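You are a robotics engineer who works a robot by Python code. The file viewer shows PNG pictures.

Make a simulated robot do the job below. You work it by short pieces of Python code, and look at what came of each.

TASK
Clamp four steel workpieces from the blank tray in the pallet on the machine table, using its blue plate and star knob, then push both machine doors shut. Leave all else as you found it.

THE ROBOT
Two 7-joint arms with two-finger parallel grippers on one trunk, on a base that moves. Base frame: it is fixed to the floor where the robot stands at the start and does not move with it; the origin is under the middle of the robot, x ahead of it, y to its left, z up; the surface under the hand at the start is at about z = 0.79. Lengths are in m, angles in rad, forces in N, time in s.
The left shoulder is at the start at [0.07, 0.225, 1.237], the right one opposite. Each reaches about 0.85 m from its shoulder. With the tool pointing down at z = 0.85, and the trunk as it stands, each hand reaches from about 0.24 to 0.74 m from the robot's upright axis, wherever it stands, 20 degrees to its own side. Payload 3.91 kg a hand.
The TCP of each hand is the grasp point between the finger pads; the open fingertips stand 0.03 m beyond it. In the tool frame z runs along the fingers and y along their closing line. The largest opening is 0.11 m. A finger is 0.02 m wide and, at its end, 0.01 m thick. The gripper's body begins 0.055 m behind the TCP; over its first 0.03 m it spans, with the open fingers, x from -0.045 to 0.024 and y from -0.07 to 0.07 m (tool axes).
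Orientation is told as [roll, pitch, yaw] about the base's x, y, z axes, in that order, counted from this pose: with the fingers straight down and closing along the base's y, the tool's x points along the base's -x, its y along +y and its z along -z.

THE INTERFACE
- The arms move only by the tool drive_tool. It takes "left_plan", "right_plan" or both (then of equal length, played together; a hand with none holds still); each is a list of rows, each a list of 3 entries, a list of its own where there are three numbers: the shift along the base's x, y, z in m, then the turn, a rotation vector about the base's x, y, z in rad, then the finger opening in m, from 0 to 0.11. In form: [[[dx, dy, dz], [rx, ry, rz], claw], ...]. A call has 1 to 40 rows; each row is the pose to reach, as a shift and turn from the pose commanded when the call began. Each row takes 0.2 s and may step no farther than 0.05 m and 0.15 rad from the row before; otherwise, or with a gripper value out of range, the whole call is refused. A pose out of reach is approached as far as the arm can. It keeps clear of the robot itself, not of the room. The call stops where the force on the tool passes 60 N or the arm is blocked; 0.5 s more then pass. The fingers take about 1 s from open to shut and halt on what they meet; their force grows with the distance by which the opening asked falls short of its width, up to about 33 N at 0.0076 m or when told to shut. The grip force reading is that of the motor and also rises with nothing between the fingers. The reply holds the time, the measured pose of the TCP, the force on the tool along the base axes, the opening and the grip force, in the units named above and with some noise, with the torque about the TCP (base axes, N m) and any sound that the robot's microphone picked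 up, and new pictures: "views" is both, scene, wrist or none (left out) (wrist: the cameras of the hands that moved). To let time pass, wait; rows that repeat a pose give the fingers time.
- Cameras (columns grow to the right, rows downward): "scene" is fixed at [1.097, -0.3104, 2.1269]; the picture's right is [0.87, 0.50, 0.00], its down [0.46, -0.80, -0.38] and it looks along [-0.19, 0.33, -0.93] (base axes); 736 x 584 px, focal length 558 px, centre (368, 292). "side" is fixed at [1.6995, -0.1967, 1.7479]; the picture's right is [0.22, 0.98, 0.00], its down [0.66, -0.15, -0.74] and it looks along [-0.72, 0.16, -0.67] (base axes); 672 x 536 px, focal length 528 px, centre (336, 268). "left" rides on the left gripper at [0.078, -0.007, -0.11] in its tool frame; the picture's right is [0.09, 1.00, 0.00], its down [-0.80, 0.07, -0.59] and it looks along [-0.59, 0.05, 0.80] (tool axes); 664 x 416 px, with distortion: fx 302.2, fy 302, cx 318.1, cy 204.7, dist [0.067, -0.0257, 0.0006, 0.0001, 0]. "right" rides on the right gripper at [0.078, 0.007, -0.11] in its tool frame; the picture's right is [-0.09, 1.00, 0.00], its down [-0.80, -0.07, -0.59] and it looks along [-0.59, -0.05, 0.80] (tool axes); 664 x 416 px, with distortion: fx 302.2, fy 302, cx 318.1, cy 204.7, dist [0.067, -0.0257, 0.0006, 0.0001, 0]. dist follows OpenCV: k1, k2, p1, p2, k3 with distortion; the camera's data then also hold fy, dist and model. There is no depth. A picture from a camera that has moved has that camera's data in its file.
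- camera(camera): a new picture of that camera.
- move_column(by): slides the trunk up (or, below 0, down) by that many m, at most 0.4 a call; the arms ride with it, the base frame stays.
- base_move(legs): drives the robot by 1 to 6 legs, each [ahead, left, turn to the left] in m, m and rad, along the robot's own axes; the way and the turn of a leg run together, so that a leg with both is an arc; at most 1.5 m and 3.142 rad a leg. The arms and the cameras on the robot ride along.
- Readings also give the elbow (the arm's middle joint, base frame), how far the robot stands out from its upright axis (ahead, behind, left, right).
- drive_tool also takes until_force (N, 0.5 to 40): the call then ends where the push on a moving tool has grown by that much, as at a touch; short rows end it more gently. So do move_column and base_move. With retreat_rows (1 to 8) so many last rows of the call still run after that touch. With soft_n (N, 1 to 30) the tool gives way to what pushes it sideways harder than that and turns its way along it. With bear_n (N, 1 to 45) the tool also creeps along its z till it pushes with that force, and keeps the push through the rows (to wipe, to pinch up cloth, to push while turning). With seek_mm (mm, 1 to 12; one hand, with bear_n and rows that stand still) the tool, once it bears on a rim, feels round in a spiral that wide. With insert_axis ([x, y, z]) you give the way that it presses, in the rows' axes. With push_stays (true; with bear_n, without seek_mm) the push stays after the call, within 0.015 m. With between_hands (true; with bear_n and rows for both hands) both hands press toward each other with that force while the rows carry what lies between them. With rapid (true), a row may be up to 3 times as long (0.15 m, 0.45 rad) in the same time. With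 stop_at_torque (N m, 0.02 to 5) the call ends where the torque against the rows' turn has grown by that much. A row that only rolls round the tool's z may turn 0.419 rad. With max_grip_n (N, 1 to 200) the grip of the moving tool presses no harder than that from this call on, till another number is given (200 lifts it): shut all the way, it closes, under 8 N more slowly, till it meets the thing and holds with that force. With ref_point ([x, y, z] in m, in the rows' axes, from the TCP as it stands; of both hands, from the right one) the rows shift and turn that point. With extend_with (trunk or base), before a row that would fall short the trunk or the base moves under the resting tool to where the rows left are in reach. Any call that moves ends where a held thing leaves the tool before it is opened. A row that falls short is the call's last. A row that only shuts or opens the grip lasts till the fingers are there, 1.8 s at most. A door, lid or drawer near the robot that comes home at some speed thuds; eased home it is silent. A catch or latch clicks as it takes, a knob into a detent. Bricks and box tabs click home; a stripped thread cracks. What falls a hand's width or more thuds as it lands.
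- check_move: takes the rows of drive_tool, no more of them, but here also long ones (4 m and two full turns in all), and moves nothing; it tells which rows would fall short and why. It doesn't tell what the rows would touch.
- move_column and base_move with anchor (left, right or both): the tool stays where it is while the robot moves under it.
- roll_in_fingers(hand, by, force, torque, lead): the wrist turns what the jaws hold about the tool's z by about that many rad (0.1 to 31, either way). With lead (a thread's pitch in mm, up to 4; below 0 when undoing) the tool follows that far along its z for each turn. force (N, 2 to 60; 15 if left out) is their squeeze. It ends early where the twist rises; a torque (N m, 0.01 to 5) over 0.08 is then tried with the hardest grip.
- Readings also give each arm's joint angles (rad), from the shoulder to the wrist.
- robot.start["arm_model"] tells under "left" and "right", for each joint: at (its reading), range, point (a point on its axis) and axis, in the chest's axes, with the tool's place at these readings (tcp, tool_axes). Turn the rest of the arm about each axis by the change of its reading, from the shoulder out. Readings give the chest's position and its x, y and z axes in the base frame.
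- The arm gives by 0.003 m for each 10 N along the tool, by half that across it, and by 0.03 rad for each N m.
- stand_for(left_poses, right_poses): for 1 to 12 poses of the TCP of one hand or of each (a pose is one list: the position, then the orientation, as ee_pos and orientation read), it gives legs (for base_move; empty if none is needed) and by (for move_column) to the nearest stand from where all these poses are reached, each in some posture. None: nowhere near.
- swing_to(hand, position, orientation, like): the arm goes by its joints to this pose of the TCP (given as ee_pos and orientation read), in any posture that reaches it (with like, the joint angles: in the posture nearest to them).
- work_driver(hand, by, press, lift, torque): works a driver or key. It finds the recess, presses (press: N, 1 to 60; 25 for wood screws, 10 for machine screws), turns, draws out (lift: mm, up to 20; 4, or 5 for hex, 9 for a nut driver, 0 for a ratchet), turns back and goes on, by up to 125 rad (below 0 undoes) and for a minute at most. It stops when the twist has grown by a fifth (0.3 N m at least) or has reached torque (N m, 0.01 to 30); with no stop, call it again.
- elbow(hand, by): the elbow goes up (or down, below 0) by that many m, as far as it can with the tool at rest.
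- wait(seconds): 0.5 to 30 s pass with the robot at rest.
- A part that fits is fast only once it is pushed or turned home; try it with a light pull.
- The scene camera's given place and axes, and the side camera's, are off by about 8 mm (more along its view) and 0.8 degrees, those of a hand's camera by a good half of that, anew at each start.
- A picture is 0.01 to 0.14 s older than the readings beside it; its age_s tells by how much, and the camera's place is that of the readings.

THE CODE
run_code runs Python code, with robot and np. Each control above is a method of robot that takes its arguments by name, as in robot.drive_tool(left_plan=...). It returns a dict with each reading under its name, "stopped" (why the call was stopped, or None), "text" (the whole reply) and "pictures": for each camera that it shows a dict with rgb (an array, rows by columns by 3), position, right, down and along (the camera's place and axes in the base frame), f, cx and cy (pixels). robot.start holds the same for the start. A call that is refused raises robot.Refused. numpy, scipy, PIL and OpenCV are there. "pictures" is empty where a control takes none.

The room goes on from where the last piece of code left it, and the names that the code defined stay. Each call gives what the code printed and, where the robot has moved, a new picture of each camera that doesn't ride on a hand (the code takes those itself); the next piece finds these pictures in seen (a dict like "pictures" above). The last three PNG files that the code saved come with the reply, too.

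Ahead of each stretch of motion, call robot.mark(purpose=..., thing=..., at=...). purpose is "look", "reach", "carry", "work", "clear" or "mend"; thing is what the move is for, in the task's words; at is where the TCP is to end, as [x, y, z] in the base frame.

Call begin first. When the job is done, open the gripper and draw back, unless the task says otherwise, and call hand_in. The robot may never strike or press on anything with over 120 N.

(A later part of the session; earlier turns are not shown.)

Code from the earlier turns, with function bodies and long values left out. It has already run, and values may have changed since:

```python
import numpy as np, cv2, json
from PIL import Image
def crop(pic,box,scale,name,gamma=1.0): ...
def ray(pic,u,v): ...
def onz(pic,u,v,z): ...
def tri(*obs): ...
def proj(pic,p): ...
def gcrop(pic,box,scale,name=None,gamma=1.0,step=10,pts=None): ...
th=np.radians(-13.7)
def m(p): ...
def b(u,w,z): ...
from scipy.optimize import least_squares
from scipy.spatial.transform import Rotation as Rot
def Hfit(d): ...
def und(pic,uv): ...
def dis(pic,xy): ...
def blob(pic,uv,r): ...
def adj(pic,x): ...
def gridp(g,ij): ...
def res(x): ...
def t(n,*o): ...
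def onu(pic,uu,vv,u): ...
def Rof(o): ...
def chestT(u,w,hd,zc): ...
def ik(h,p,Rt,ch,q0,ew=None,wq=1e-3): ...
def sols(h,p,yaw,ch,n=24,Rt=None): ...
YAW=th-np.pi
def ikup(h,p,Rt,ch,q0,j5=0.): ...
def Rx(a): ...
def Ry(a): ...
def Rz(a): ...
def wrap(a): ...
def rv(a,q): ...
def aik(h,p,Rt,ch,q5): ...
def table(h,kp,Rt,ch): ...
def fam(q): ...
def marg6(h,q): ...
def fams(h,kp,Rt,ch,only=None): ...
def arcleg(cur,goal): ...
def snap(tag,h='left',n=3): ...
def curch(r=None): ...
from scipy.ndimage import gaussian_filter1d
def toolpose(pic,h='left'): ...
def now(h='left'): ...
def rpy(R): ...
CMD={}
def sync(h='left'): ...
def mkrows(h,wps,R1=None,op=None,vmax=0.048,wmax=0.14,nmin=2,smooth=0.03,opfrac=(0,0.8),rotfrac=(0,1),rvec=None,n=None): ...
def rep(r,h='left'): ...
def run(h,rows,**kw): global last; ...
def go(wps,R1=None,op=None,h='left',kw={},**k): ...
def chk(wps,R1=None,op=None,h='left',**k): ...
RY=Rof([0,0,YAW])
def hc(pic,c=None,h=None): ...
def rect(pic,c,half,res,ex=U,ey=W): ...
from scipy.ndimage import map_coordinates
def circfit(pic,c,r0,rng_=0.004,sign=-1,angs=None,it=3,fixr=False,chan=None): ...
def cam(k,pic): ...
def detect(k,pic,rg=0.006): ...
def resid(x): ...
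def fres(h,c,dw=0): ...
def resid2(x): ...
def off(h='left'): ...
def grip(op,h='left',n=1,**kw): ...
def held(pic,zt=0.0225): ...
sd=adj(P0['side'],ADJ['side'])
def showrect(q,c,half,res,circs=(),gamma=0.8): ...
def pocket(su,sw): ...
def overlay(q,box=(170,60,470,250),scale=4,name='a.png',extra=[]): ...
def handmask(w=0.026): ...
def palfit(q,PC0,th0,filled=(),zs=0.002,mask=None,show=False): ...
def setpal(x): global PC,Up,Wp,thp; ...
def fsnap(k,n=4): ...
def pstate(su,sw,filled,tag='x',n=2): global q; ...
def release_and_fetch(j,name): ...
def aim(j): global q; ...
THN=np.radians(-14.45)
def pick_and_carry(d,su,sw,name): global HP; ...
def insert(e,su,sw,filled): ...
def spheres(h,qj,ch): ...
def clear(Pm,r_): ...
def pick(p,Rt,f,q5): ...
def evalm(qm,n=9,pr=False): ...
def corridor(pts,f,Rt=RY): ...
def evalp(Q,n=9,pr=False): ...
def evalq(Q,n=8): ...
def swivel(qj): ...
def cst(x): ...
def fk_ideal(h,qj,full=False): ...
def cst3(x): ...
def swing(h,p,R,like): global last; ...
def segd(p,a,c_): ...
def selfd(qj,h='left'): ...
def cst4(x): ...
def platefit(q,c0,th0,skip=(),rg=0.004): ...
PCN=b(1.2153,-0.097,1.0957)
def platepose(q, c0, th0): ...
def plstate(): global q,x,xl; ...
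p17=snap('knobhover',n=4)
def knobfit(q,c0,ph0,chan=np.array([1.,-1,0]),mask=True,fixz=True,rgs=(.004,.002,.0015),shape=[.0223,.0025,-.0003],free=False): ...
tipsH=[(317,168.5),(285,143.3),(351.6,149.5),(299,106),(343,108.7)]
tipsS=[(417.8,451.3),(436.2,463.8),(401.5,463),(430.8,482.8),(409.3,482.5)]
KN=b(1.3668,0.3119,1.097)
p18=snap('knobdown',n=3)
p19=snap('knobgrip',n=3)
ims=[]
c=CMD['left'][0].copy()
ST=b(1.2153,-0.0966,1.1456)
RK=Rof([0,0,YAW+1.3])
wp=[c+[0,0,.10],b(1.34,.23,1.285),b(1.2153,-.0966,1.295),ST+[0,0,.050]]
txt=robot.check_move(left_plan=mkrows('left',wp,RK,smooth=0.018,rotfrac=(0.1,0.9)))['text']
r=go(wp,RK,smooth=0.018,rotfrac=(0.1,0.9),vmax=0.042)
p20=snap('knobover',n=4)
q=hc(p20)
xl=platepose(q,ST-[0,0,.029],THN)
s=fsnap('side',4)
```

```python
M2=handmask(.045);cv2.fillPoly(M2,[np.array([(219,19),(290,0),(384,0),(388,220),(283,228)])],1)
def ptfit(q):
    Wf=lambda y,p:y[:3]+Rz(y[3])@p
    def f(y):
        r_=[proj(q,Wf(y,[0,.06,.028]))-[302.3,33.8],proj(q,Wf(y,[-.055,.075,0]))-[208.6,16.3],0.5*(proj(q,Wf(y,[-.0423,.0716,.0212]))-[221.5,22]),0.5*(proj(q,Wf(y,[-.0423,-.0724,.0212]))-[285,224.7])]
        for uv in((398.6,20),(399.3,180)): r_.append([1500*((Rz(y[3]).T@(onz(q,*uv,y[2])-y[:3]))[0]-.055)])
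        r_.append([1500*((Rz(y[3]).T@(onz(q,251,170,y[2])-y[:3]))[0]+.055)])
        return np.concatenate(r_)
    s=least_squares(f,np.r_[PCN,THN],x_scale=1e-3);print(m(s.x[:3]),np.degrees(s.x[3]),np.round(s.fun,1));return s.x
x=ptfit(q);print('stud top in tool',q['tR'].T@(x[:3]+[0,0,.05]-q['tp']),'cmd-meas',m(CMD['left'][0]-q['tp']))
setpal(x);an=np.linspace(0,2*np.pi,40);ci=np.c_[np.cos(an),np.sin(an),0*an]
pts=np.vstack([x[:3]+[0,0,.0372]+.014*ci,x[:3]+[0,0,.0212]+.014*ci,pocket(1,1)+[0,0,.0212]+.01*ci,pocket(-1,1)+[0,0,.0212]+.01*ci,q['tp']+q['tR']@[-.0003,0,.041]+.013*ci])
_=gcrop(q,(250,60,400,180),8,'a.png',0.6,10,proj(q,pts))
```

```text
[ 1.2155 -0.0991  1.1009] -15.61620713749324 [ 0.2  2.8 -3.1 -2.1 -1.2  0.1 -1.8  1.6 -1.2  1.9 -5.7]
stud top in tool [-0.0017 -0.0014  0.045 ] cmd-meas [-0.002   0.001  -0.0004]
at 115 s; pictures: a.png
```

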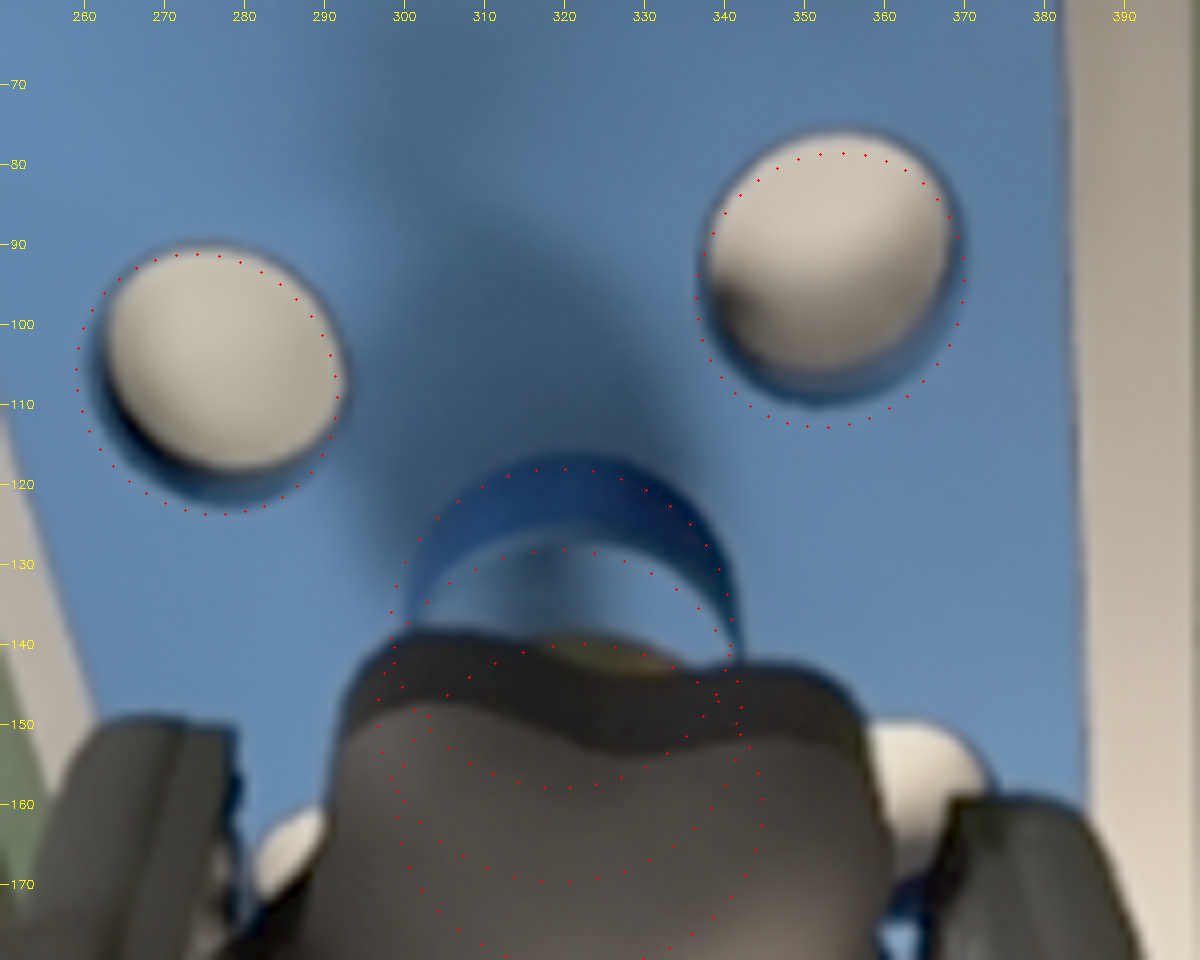

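```python
Wf=lambda y,p:y[:3]+Rz(y[3])@p
def f(y):
    r_=[proj(q,Wf(y,[0,.06,.028]))-[302.3,33.8],proj(q,Wf(y,[-.055,.075,0]))-[208.6,16.3]]
    for p_,uv in(([-.042,.072],(221.5,22)),([-.042,-.072],(285,224.7)),([-.024,.024],(276.7,106.4)),([.024,.024],(353.4,93.2))):
        r_.append(proj(q,Wf(y,[p_[0]+y[4],p_[1]+y[5],.0212]))-uv)
    for uv in((398.6,20),(398.4,65),(398.8,175)): r_.append([1500*((Rz(y[3]).T@(onz(q,*uv,y[2])-y[:3]))[0]-.055)])
    for uv in((256,158),(250,140)): r_.append([1500*((Rz(y[3]).T@(onz(q,*uv,y[2])-y[:3]))[0]+.055)])
    r_.append((y[4:6]-[-.0003,-.0003])/.0004)
    return np.concatenate(r_)
s=least_squares(f,np.r_[PCN,THN,0,0],x_scale=1e-3);x=s.x;print(m(x[:3]),np.degrees(x[3]),x[4:],np.round(s.fun,1))
print('stud top in tool',q['tR'].T@(x[:3]+[0,0,.05]-q['tp']))
setpal(x)
pts=np.vstack([x[:3]+[0,0,.0372]+.014*ci,x[:3]+[0,0,.0212]+.014*ci,pocket(1,1)+[0,0,.0212]+.01*ci,pocket(-1,1)+[0,0,.0212]+.01*ci])
_=gcrop(q,(250,60,400,180),8,'a.png',0.6,10,proj(q,pts))
```

```text
[ 1.2165 -0.0989  1.0961] -14.48376077925673 [-0.0003 -0.0003] [ 0.4  1.  -0.6 -1.  -0.1  0.4  0.1 -0.5  0.3 -0.1 -0.3 -0.   0.2 -0.  -0.4 -0.  -0.   0.   0.1]
stud top in tool [-0.0013 -0.0004  0.0499]
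at 115 s; pictures: a.png
```

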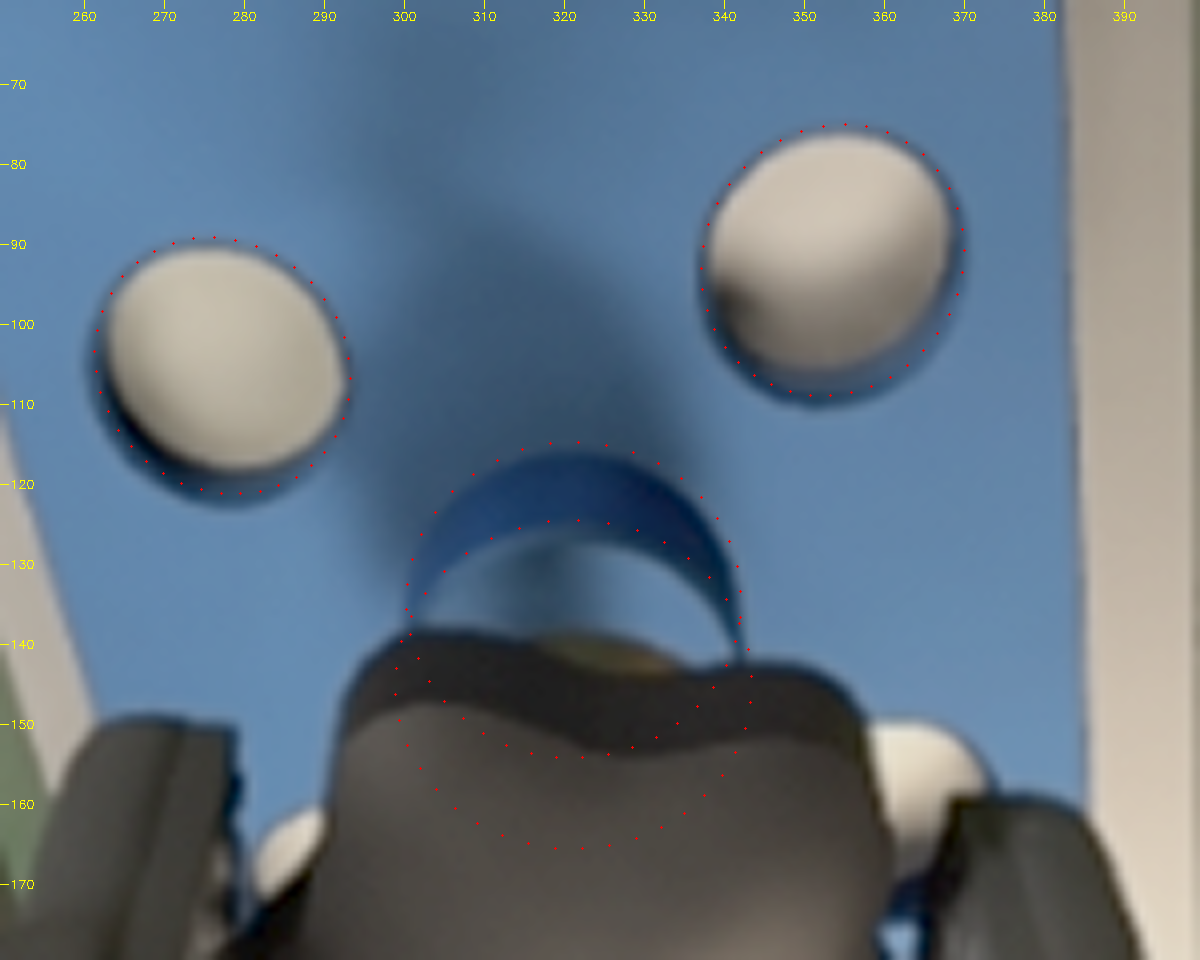

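```python
d=q['tR']@[-.0011,-.0003,0];Z0=CMD['left'][0].copy();print(m(Z0))
rows=[[[d[0],d[1],-z],[0,0,0],0.0] for z in (.002,.006,.009,.012,.015,.018,.021,.024)]
r=run('left',rows,until_force=7)
p21=snap('knobtouch',n=3);q=hc(p21);xl=platepose(q,ST-[0,0,.029],THN)
gcrop(p21,(170,10,480,260),4,'a.png',0.6,10)
s=fsnap('side',4);_=gcrop(s,(70,295,200,400),9,'b.png',0.5)
```

```text
[ 1.2153 -0.0966  1.1956]
t=117.5 stop: stopped in row 7 (left hand): the force on the tool changed by as much as was asked; the commanded pose now lies on the row's line, as far along as the tool got | m [ 1.2146 -0.0976  1.1803] rpy [-0.001 -0.001 -2.084] F [-1.2, 0.9, 0.7] M [0.06, 0.0, 0.05] w 0.0446 g 33.2 
    q [2.189, 0.176, 2.386, 1.354, 0.745, 0.771, 2.438] el [0.949 0.021 1.563] zc 1.4046
     left joints allow a turn about the tool's z of : [5.76, -0.698]
     stopped in row 7 (left hand) : the force on the tool changed by as much as was asked; the commanded pose now lies on the row's line, as far along as the tool got
platepose [ 1.2146 -0.0983  1.1132] [  0.13   2.39 -14.52] res 0.10 in tool [-0.0006  0.0002  0.0671]
at 117 s; pictures: scene, side, a.png, b.png
```

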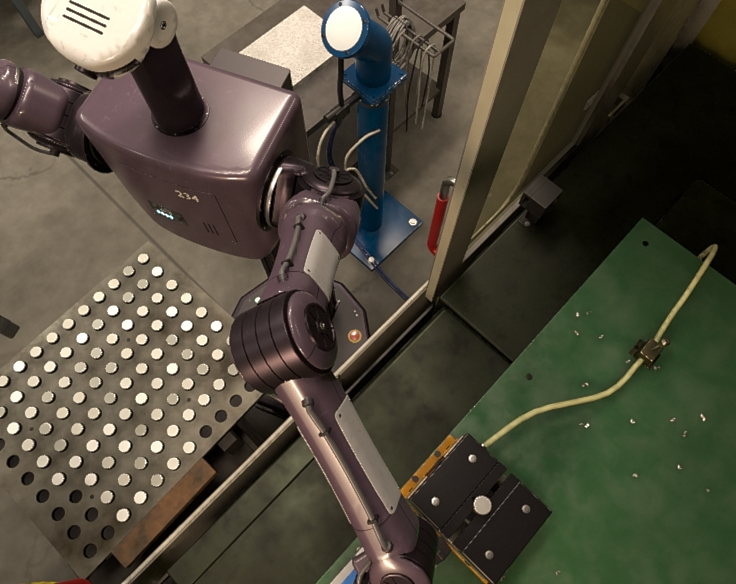

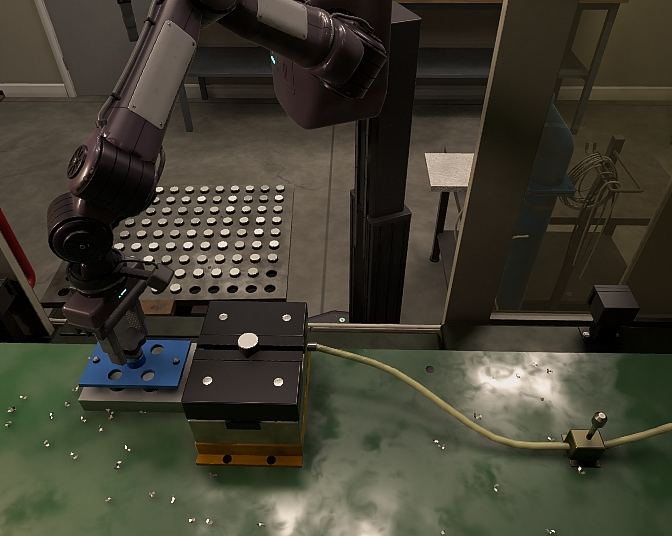

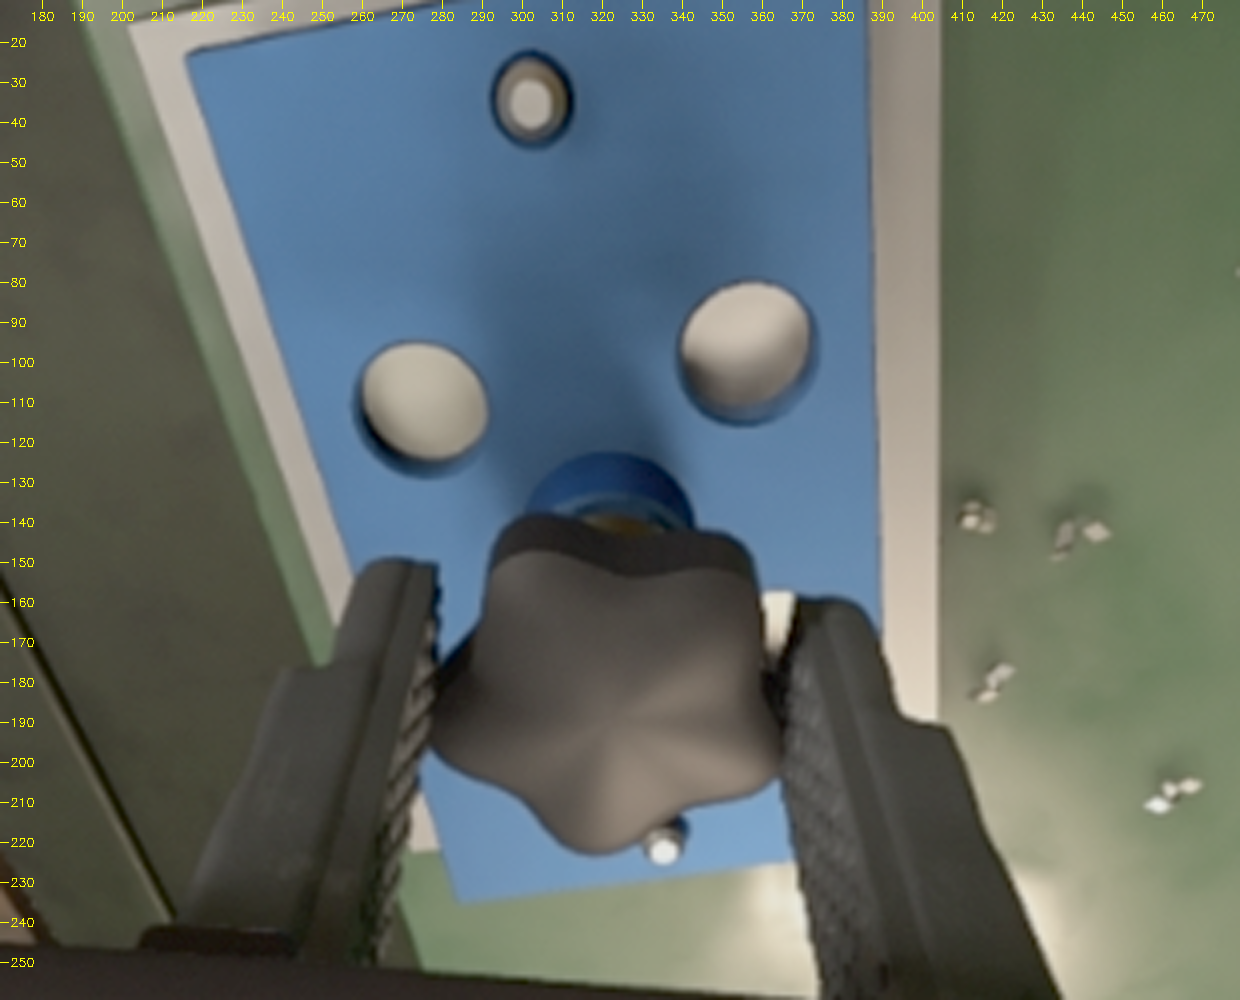

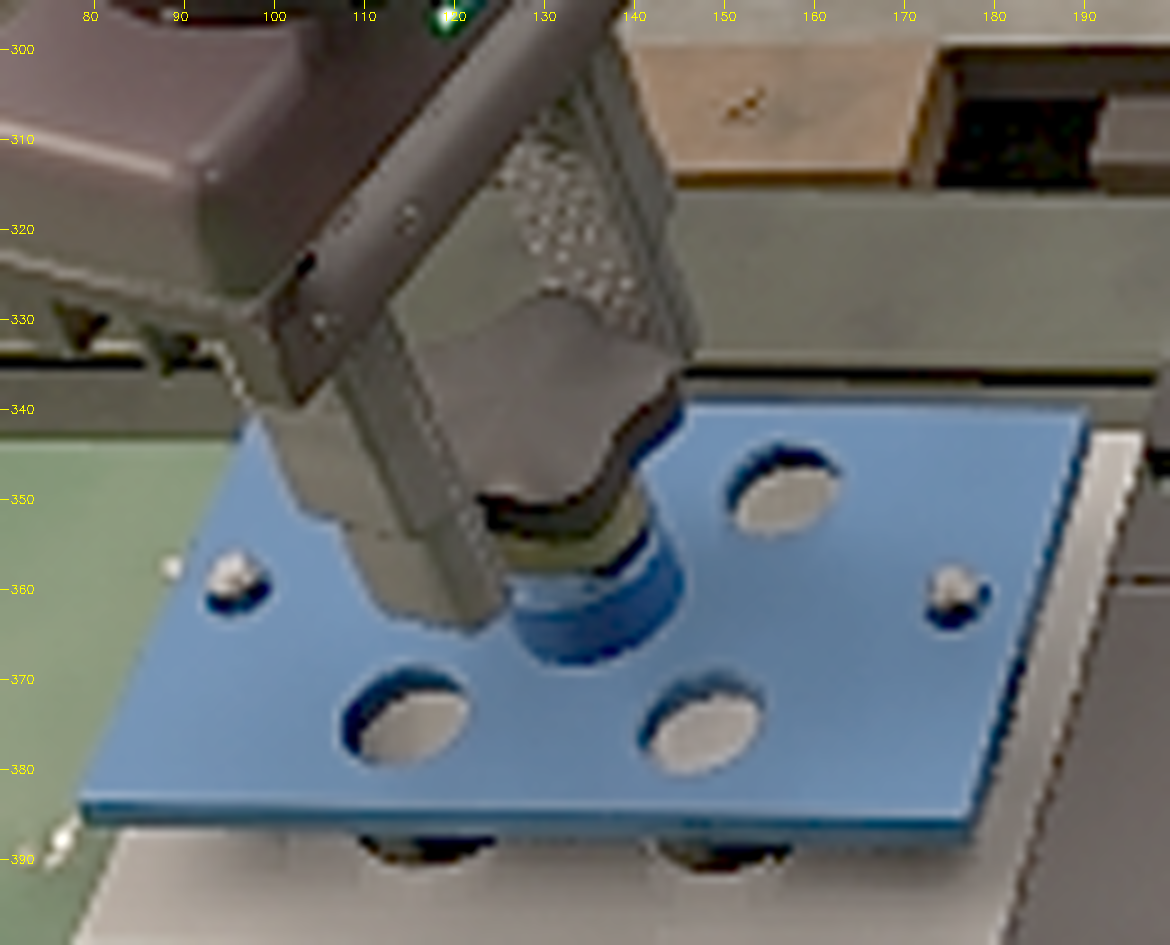

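```python
def turnrows(ang,op,step=0.39,d=(0,0,0)):
    for k in range(2,41):
        v=np.minimum(np.minimum(np.arange(k)+1,k-np.arange(k)),2.);
        if v.max()/v.sum()*abs(ang)<=step: break
    return [[[float(a*x_) for x_ in d],[0,0,float(a*ang)],op] for a in np.cumsum(v)/v.sum()]
robot.mark(purpose='work',thing='star knob: screw it down on the blue plate',at=(ST+[0,0,.028]).tolist())
A=2*np.pi*0.8
print(robot.check_move(left_plan=turnrows(-A,0.0))['text'])
r=run('left',turnrows(-A,0.0,0.33),bear_n=4,stop_at_torque=0.3);print(r['text'][:200])
def look():
    global q
    p_=snap('turn',n=2);q=hc(p_);gcrop(p_,(140,10,520,270),3,'a.png',0.6,20)
    s=fsnap('side',3);_=gcrop(s,(70,295,200,400),9,'b.png',0.5)
look()
```

```text
every row is in reach
t=121.3 stop: None | m [ 1.2149 -0.0975  1.1792] rpy [ 0.003 -0.003 -0.829] F [2.2, 0.8, 2.5] M [-0.03, 0.02, 0.03] w 0.0446 g 32.9 
    q [1.777, 0.024, 1.758, 1.127, 1.484, 0.265, -2.126] el [ 0.929 -0.035  1.463] zc 1.4047
     left joints allow a turn about the tool's z of : [0.873, -5.76]
time_s: 121.3
left_ee_pos: [1.1564, -0.382, 1.1798]
left_orientation: [0.002, -0.003, -0.826]
left_force: [2.2, 0.8, 2.5]
left_moment: [-0.03, 0.02, 0.03]
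left_width: 0.0446
left_grasp_force: 32.9
lef
at 121 s; pictures: scene, side, a.png, b.png
```

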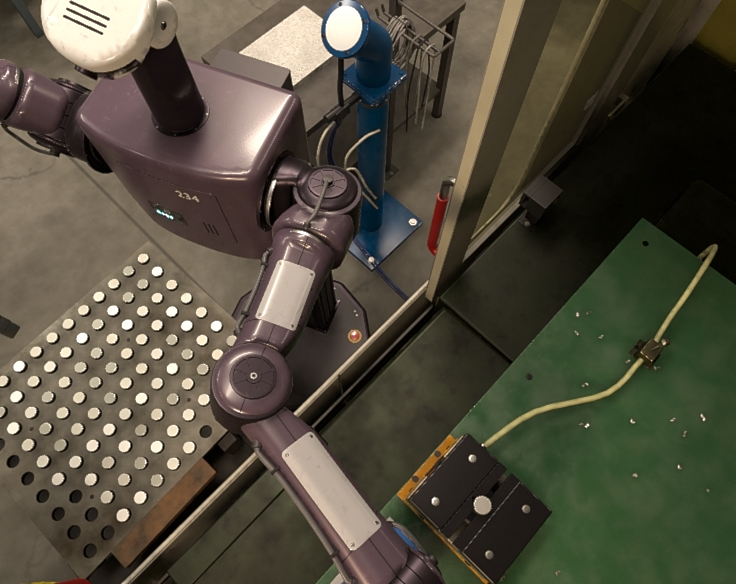

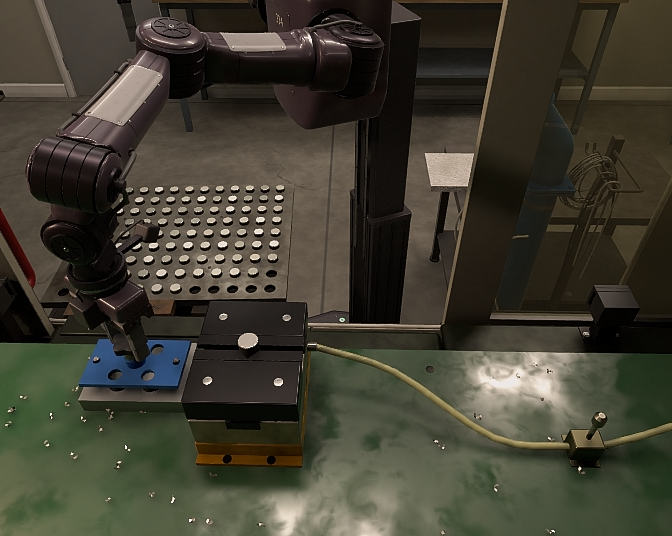

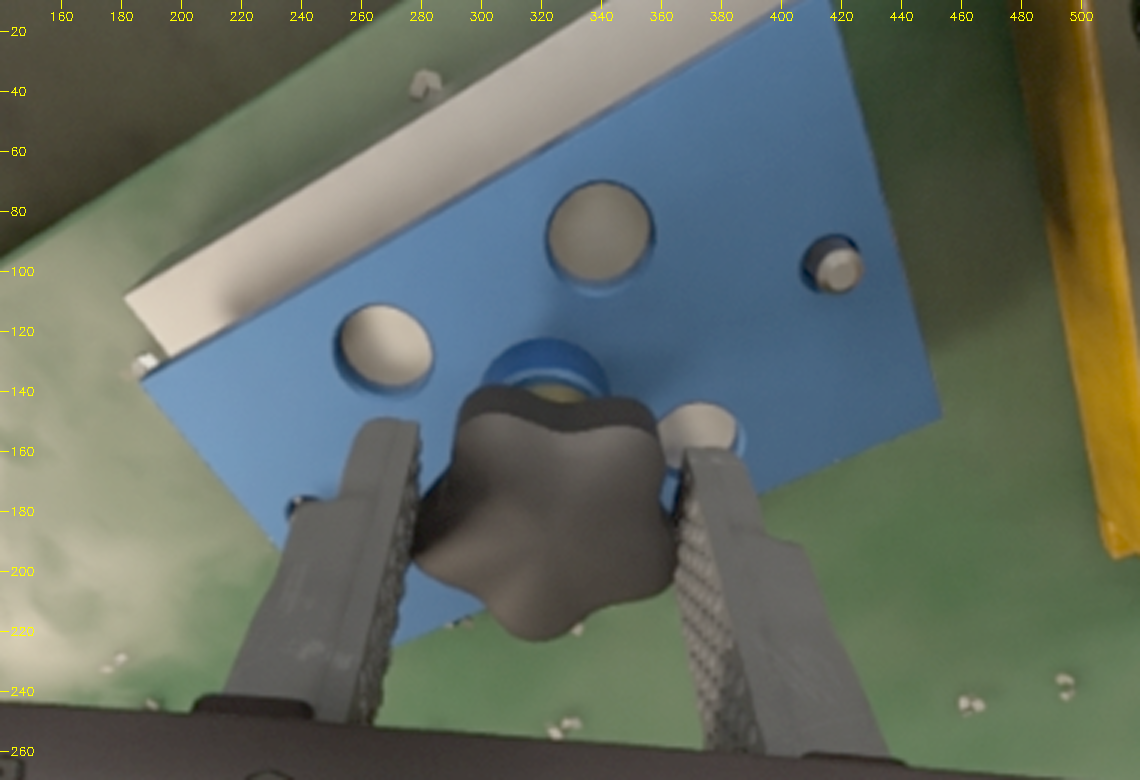

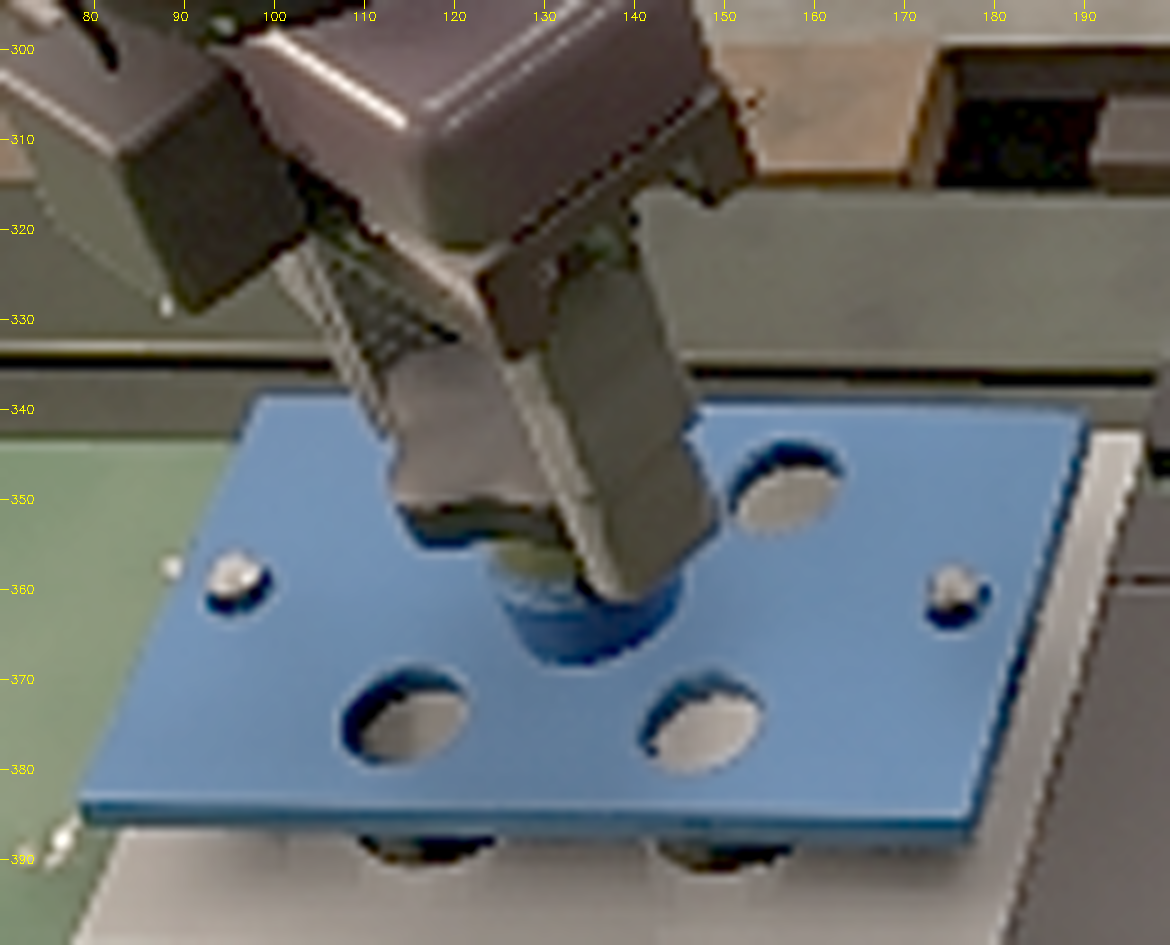

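```python
def regrip(ang=A,d=(0,0,0)):
    tr=turnrows(ang,0.058,0.41,(0,0,0))
    rows=[[[0,0,0],[0,0,0],0.058]]+tr+[[tr[-1][0],tr[-1][1],0.0]]
    return run('left',rows)
r=regrip();assert r['stopped'] is None and 0.042<r['left_width']<0.047
p_=snap('regrip1',n=3);q=hc(p_);platepose(q,ST-[0,0,.029],THN);gcrop(p_,(170,10,480,260),4,'c.png',0.6,10)
r=run('left',turnrows(-A,0.0,0.36),bear_n=4,stop_at_torque=0.3)
look()
```

```text
t=127.0 stop: None | m [ 1.2152 -0.0978  1.1775] rpy [-0.001 -0.001 -2.083] F [1.6, 0.7, 0.3] M [0.01, 0.03, 0.02] w 0.0438 g 33.0 
    q [2.175, 0.171, 2.374, 1.351, 0.77, 0.759, 2.456] el [0.95  0.018 1.56 ] zc 1.405
     left joints allow a turn about the tool's z of : [5.76, -0.698]
platepose [ 1.2153 -0.0986  1.1132] [  0.5    2.54 -14.54] res 0.09 in tool [-0.0007  0.0005  0.0643]
t=130.3 stop: None | m [ 1.2172 -0.0974  1.1761] rpy [-0.002 -0.004 -0.831] F [2.2, 1.0, 2.8] M [-0.02, -0.04, 0.02] w 0.0438 g 32.9 
    q [1.768, 0.024, 1.754, 1.126, 1.484, 0.255, -2.126] el [ 0.93  -0.036  1.462] zc 1.405
     left joints allow a turn about the tool's z of : [0.873, -5.76]
at 130 s; pictures: scene, side, c.png, a.png, b.png
```

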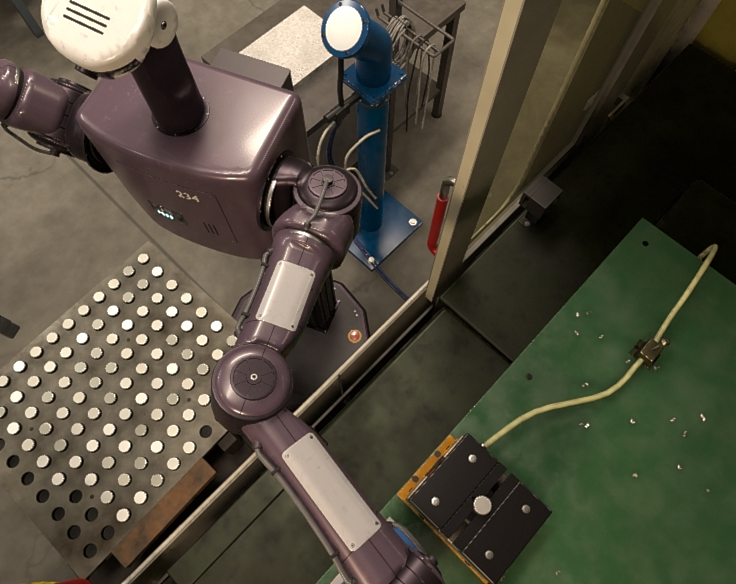

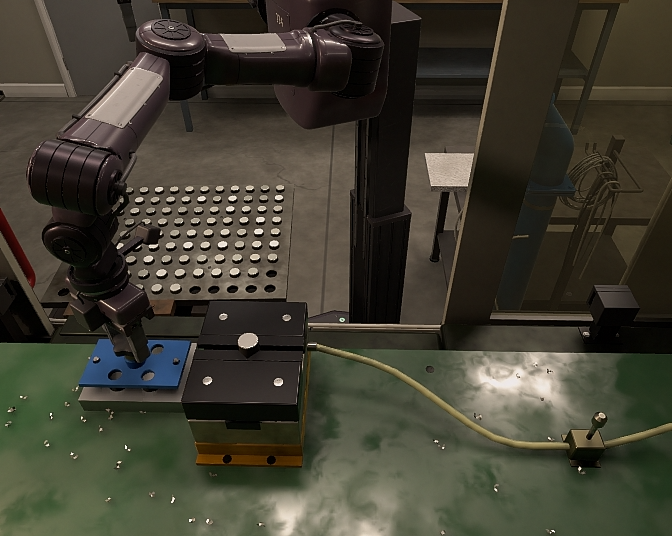

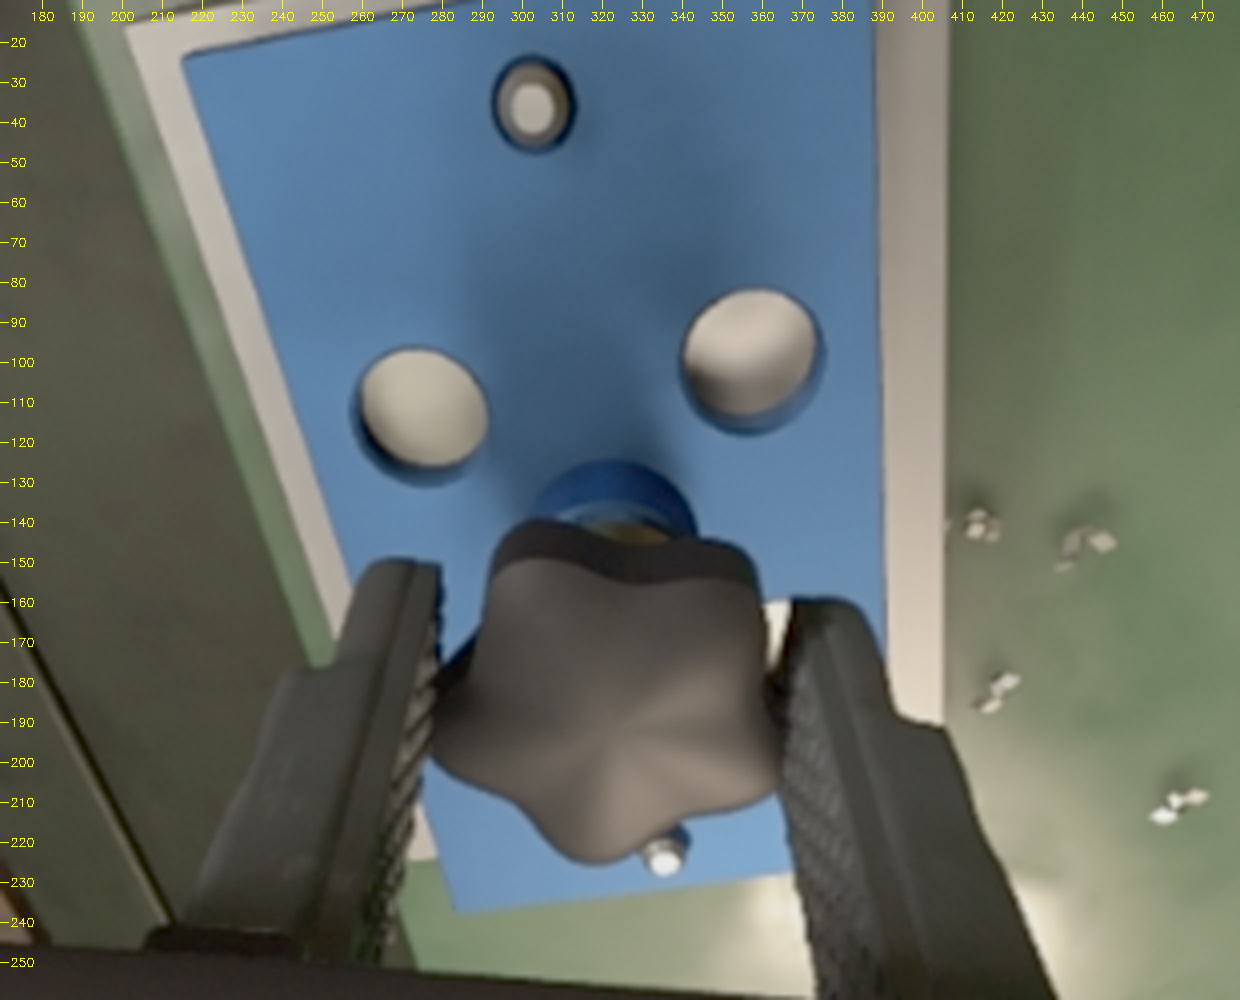

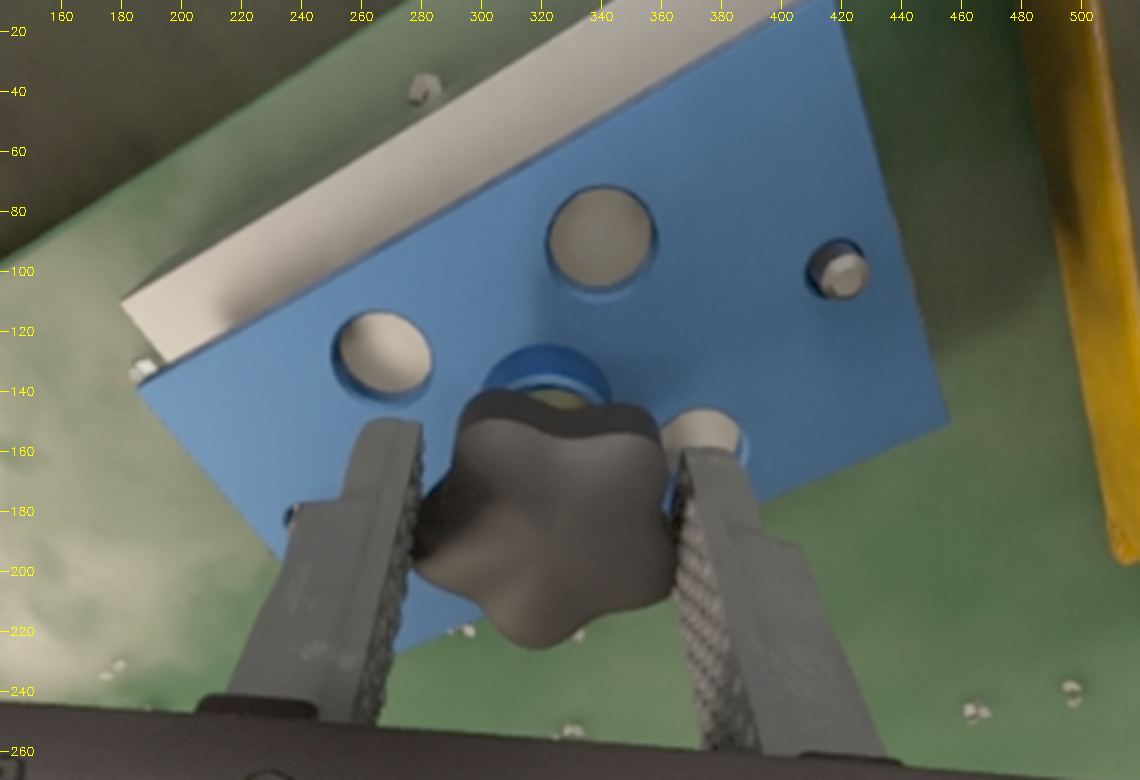

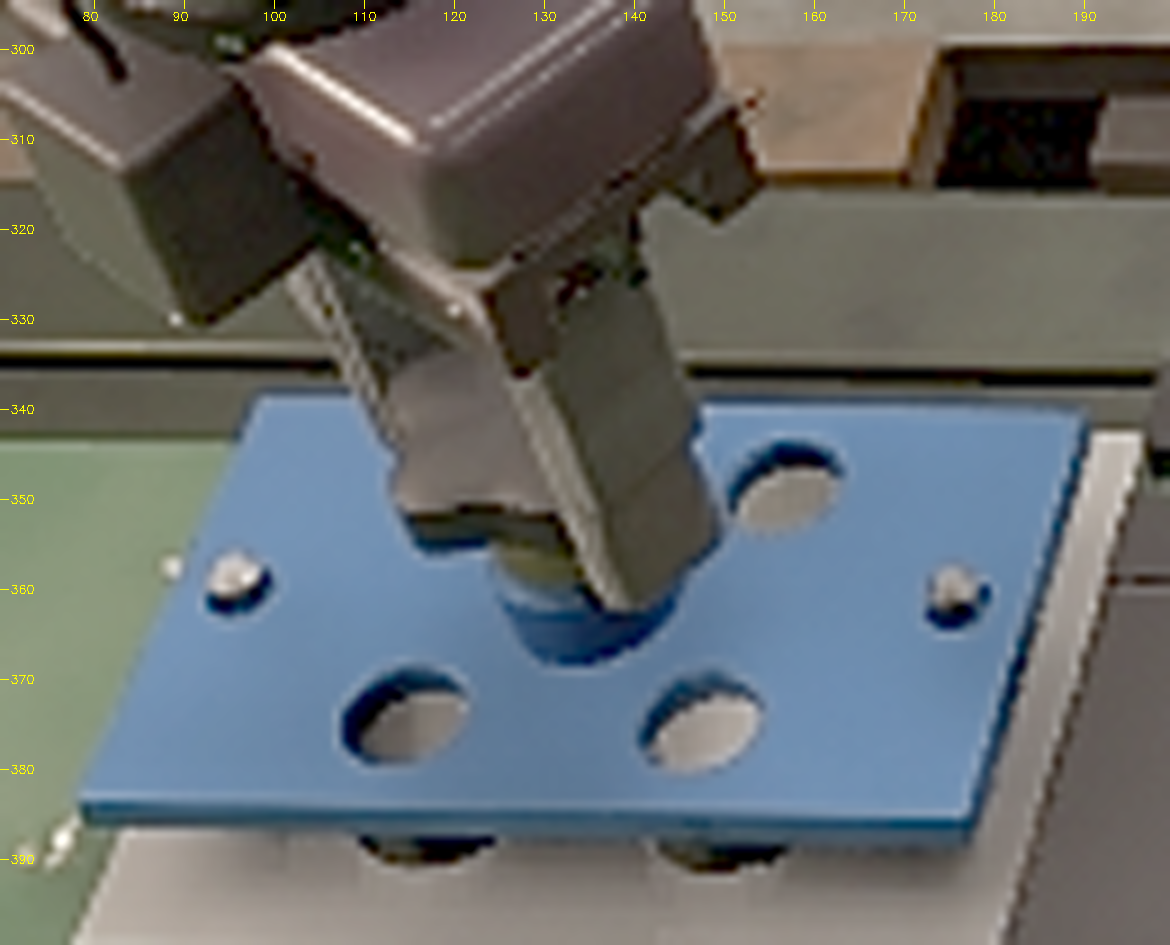

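```python
def regrip(ang=A,d=(0,0,0.001)):
    tr=turnrows(ang,0.058,0.41)
    tr=[[list(d),a[1],a[2]] for a in tr]
    rows=[[[0,0,0],[0,0,0],0.058],[list(d),[0,0,0.06],0.058]]+tr+[[tr[-1][0],tr[-1][1],0.0]]
    return run('left',rows)
for k in range(3,8):
    r=regrip(A,(0.0002,0.0001,0.0018) if k==3 else (0,0,0.001));assert r['stopped'] is None and 0.041<r['left_width']<0.047
    p_=snap('regrip%d'%k,n=2);q=hc(p_);platepose(q,ST-[0,0,.029],THN)
    r=run('left',turnrows(-A,0.0,0.34 if k<5 else 0.2),bear_n=4,stop_at_torque=0.3)
    if r['stopped']: break
print(k,r['text'][:500]);look()
```

```text
t=135.7 stop: None | m [ 1.2165 -0.097   1.1784] rpy [-0.001 -0.001 -2.079] F [-1.8, 2.1, 0.2] M [-0.08, -0.04, 0.02] w 0.0442 g 33.2 
    q [2.161, 0.169, 2.361, 1.339, 0.794, 0.752, 2.478] el [0.948 0.018 1.555] zc 1.4065
     left joints allow a turn about the tool's z of : [5.76, -0.698]
platepose [ 1.2167 -0.0977  1.1151] [  0.02   2.13 -14.68] res 0.11 in tool [-0.0006  0.0004  0.0633]
t=139.2 stop: None | m [ 1.216  -0.0972  1.1755] rpy [ 0.001 -0.004 -0.826] F [1.7, 0.6, 3.9] M [0.01, 0.05, 0.04] w 0.0442 g 32.6 
    q [1.763, 0.024, 1.751, 1.124, 1.484, 0.248, -2.121] el [ 0.93  -0.035  1.462] zc 1.4065
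     left joints allow a turn about the tool's z of : [0.873, -5.76]
t=144.8 stop: None | m [ 1.2161 -0.097   1.1753] rpy [-0.001  0.    -2.081] F [-1.6, 2.2, 0.3] M [0.15, 0.08, 0.0] w 0.0442 g 33.5 
    q [2.178, 0.182, 2.395, 1.353, 0.735, 0.766, 2.438] el [0.949 0.02  1.562] zc 1.4065
     left joints allow a turn about the tool's z of : [5.76, -0.698]
platepose [ 1.2164 -0.0973  1.1139] [  0.07   2.13 -14.63] res 0.12 in tool [-0.0002  0.0005  0.0614]
t=148.5 stop: None | m [ 1.2163 -0.0984  1.1747] rpy [-0.    -0.003 -0.829] F [1.3, 1.2, 4.3] M [0.03, 0.03, 0.04] w 0.0441 g 32.5 
    q [1.761, 0.028, 1.754, 1.121, 1.48, 0.248, -2.122] el [ 0.933 -0.036  1.458] zc 1.4065
     left joints allow a turn about the tool's z of : [0.873, -5.76]
t=154.5 stop: None | m [ 1.2157 -0.0971  1.174 ] rpy [-0.001  0.    -2.079] F [-1.8, 2.0, 0.0] M [-0.08, 0.14, 0.0] w 0.0441 g 32.8 
    q [2.166, 0.175, 2.379, 1.347, 0.759, 0.754, 2.456] el [0.948 0.021 1.557] zc 1.4065
     left joints allow a turn about the tool's z of : [5.76, -0.698]
platepose [ 1.2159 -0.0979  1.1142] [  0.21   2.38 -14.58] res 0.10 in tool [-0.0007  0.0004  0.0597]
t=160.4 stop: stopped in row 27 (left hand): the torque grew by the amount asked; the commanded pose is now the measured one | m [ 1.2158 -0.0969  1.1726] rpy [ 0.    -0.001 -0.682] F [-0.8, 3.4, 0.2] M [-0.09, 0.05, -0.35] w 0.0438 g 32.2 
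    q [1.758, 0.028, 1.756, 1.121, 1.478, 0.248, -1.976] el [ 0.932 -0.036  1.46 ] zc 1.4064
     left joints allow a turn about the tool's z of : [1.047, -5.585]
     stopped in row 27 (left hand) : the torque grew by the amount asked; the commanded pose is now the measured one
5 time_s: 160.4
left_ee_pos: [1.1572, -0.381, 1.173]
left_orientation: [0.0, -0.001, -0.681]
left_force: [-0.8, 3.4, 0.2]
left_moment: [-0.09, 0.05, -0.35]
left_width: 0.0438
left_grasp_force: 32.2
left_joint angles: [1.758, 0.028, 1.756, 1.121, 1.478, 0.248, -1.976]
left_elbow: [0.8967, -0.2556, 1.4603]
right_ee_pos: [0.4739, -0.3618, 1.4023]
right_orientation: [-0.001, 0.001, -1.419]
right_force: [-0.2, -0.4, -0.1]
right_moment: [0.01, 0.01, 0.0]
right_width: 0.1103
right_grasp_force: 0.1
right_
at 160 s; pictures: scene, side, a.png, b.png
```

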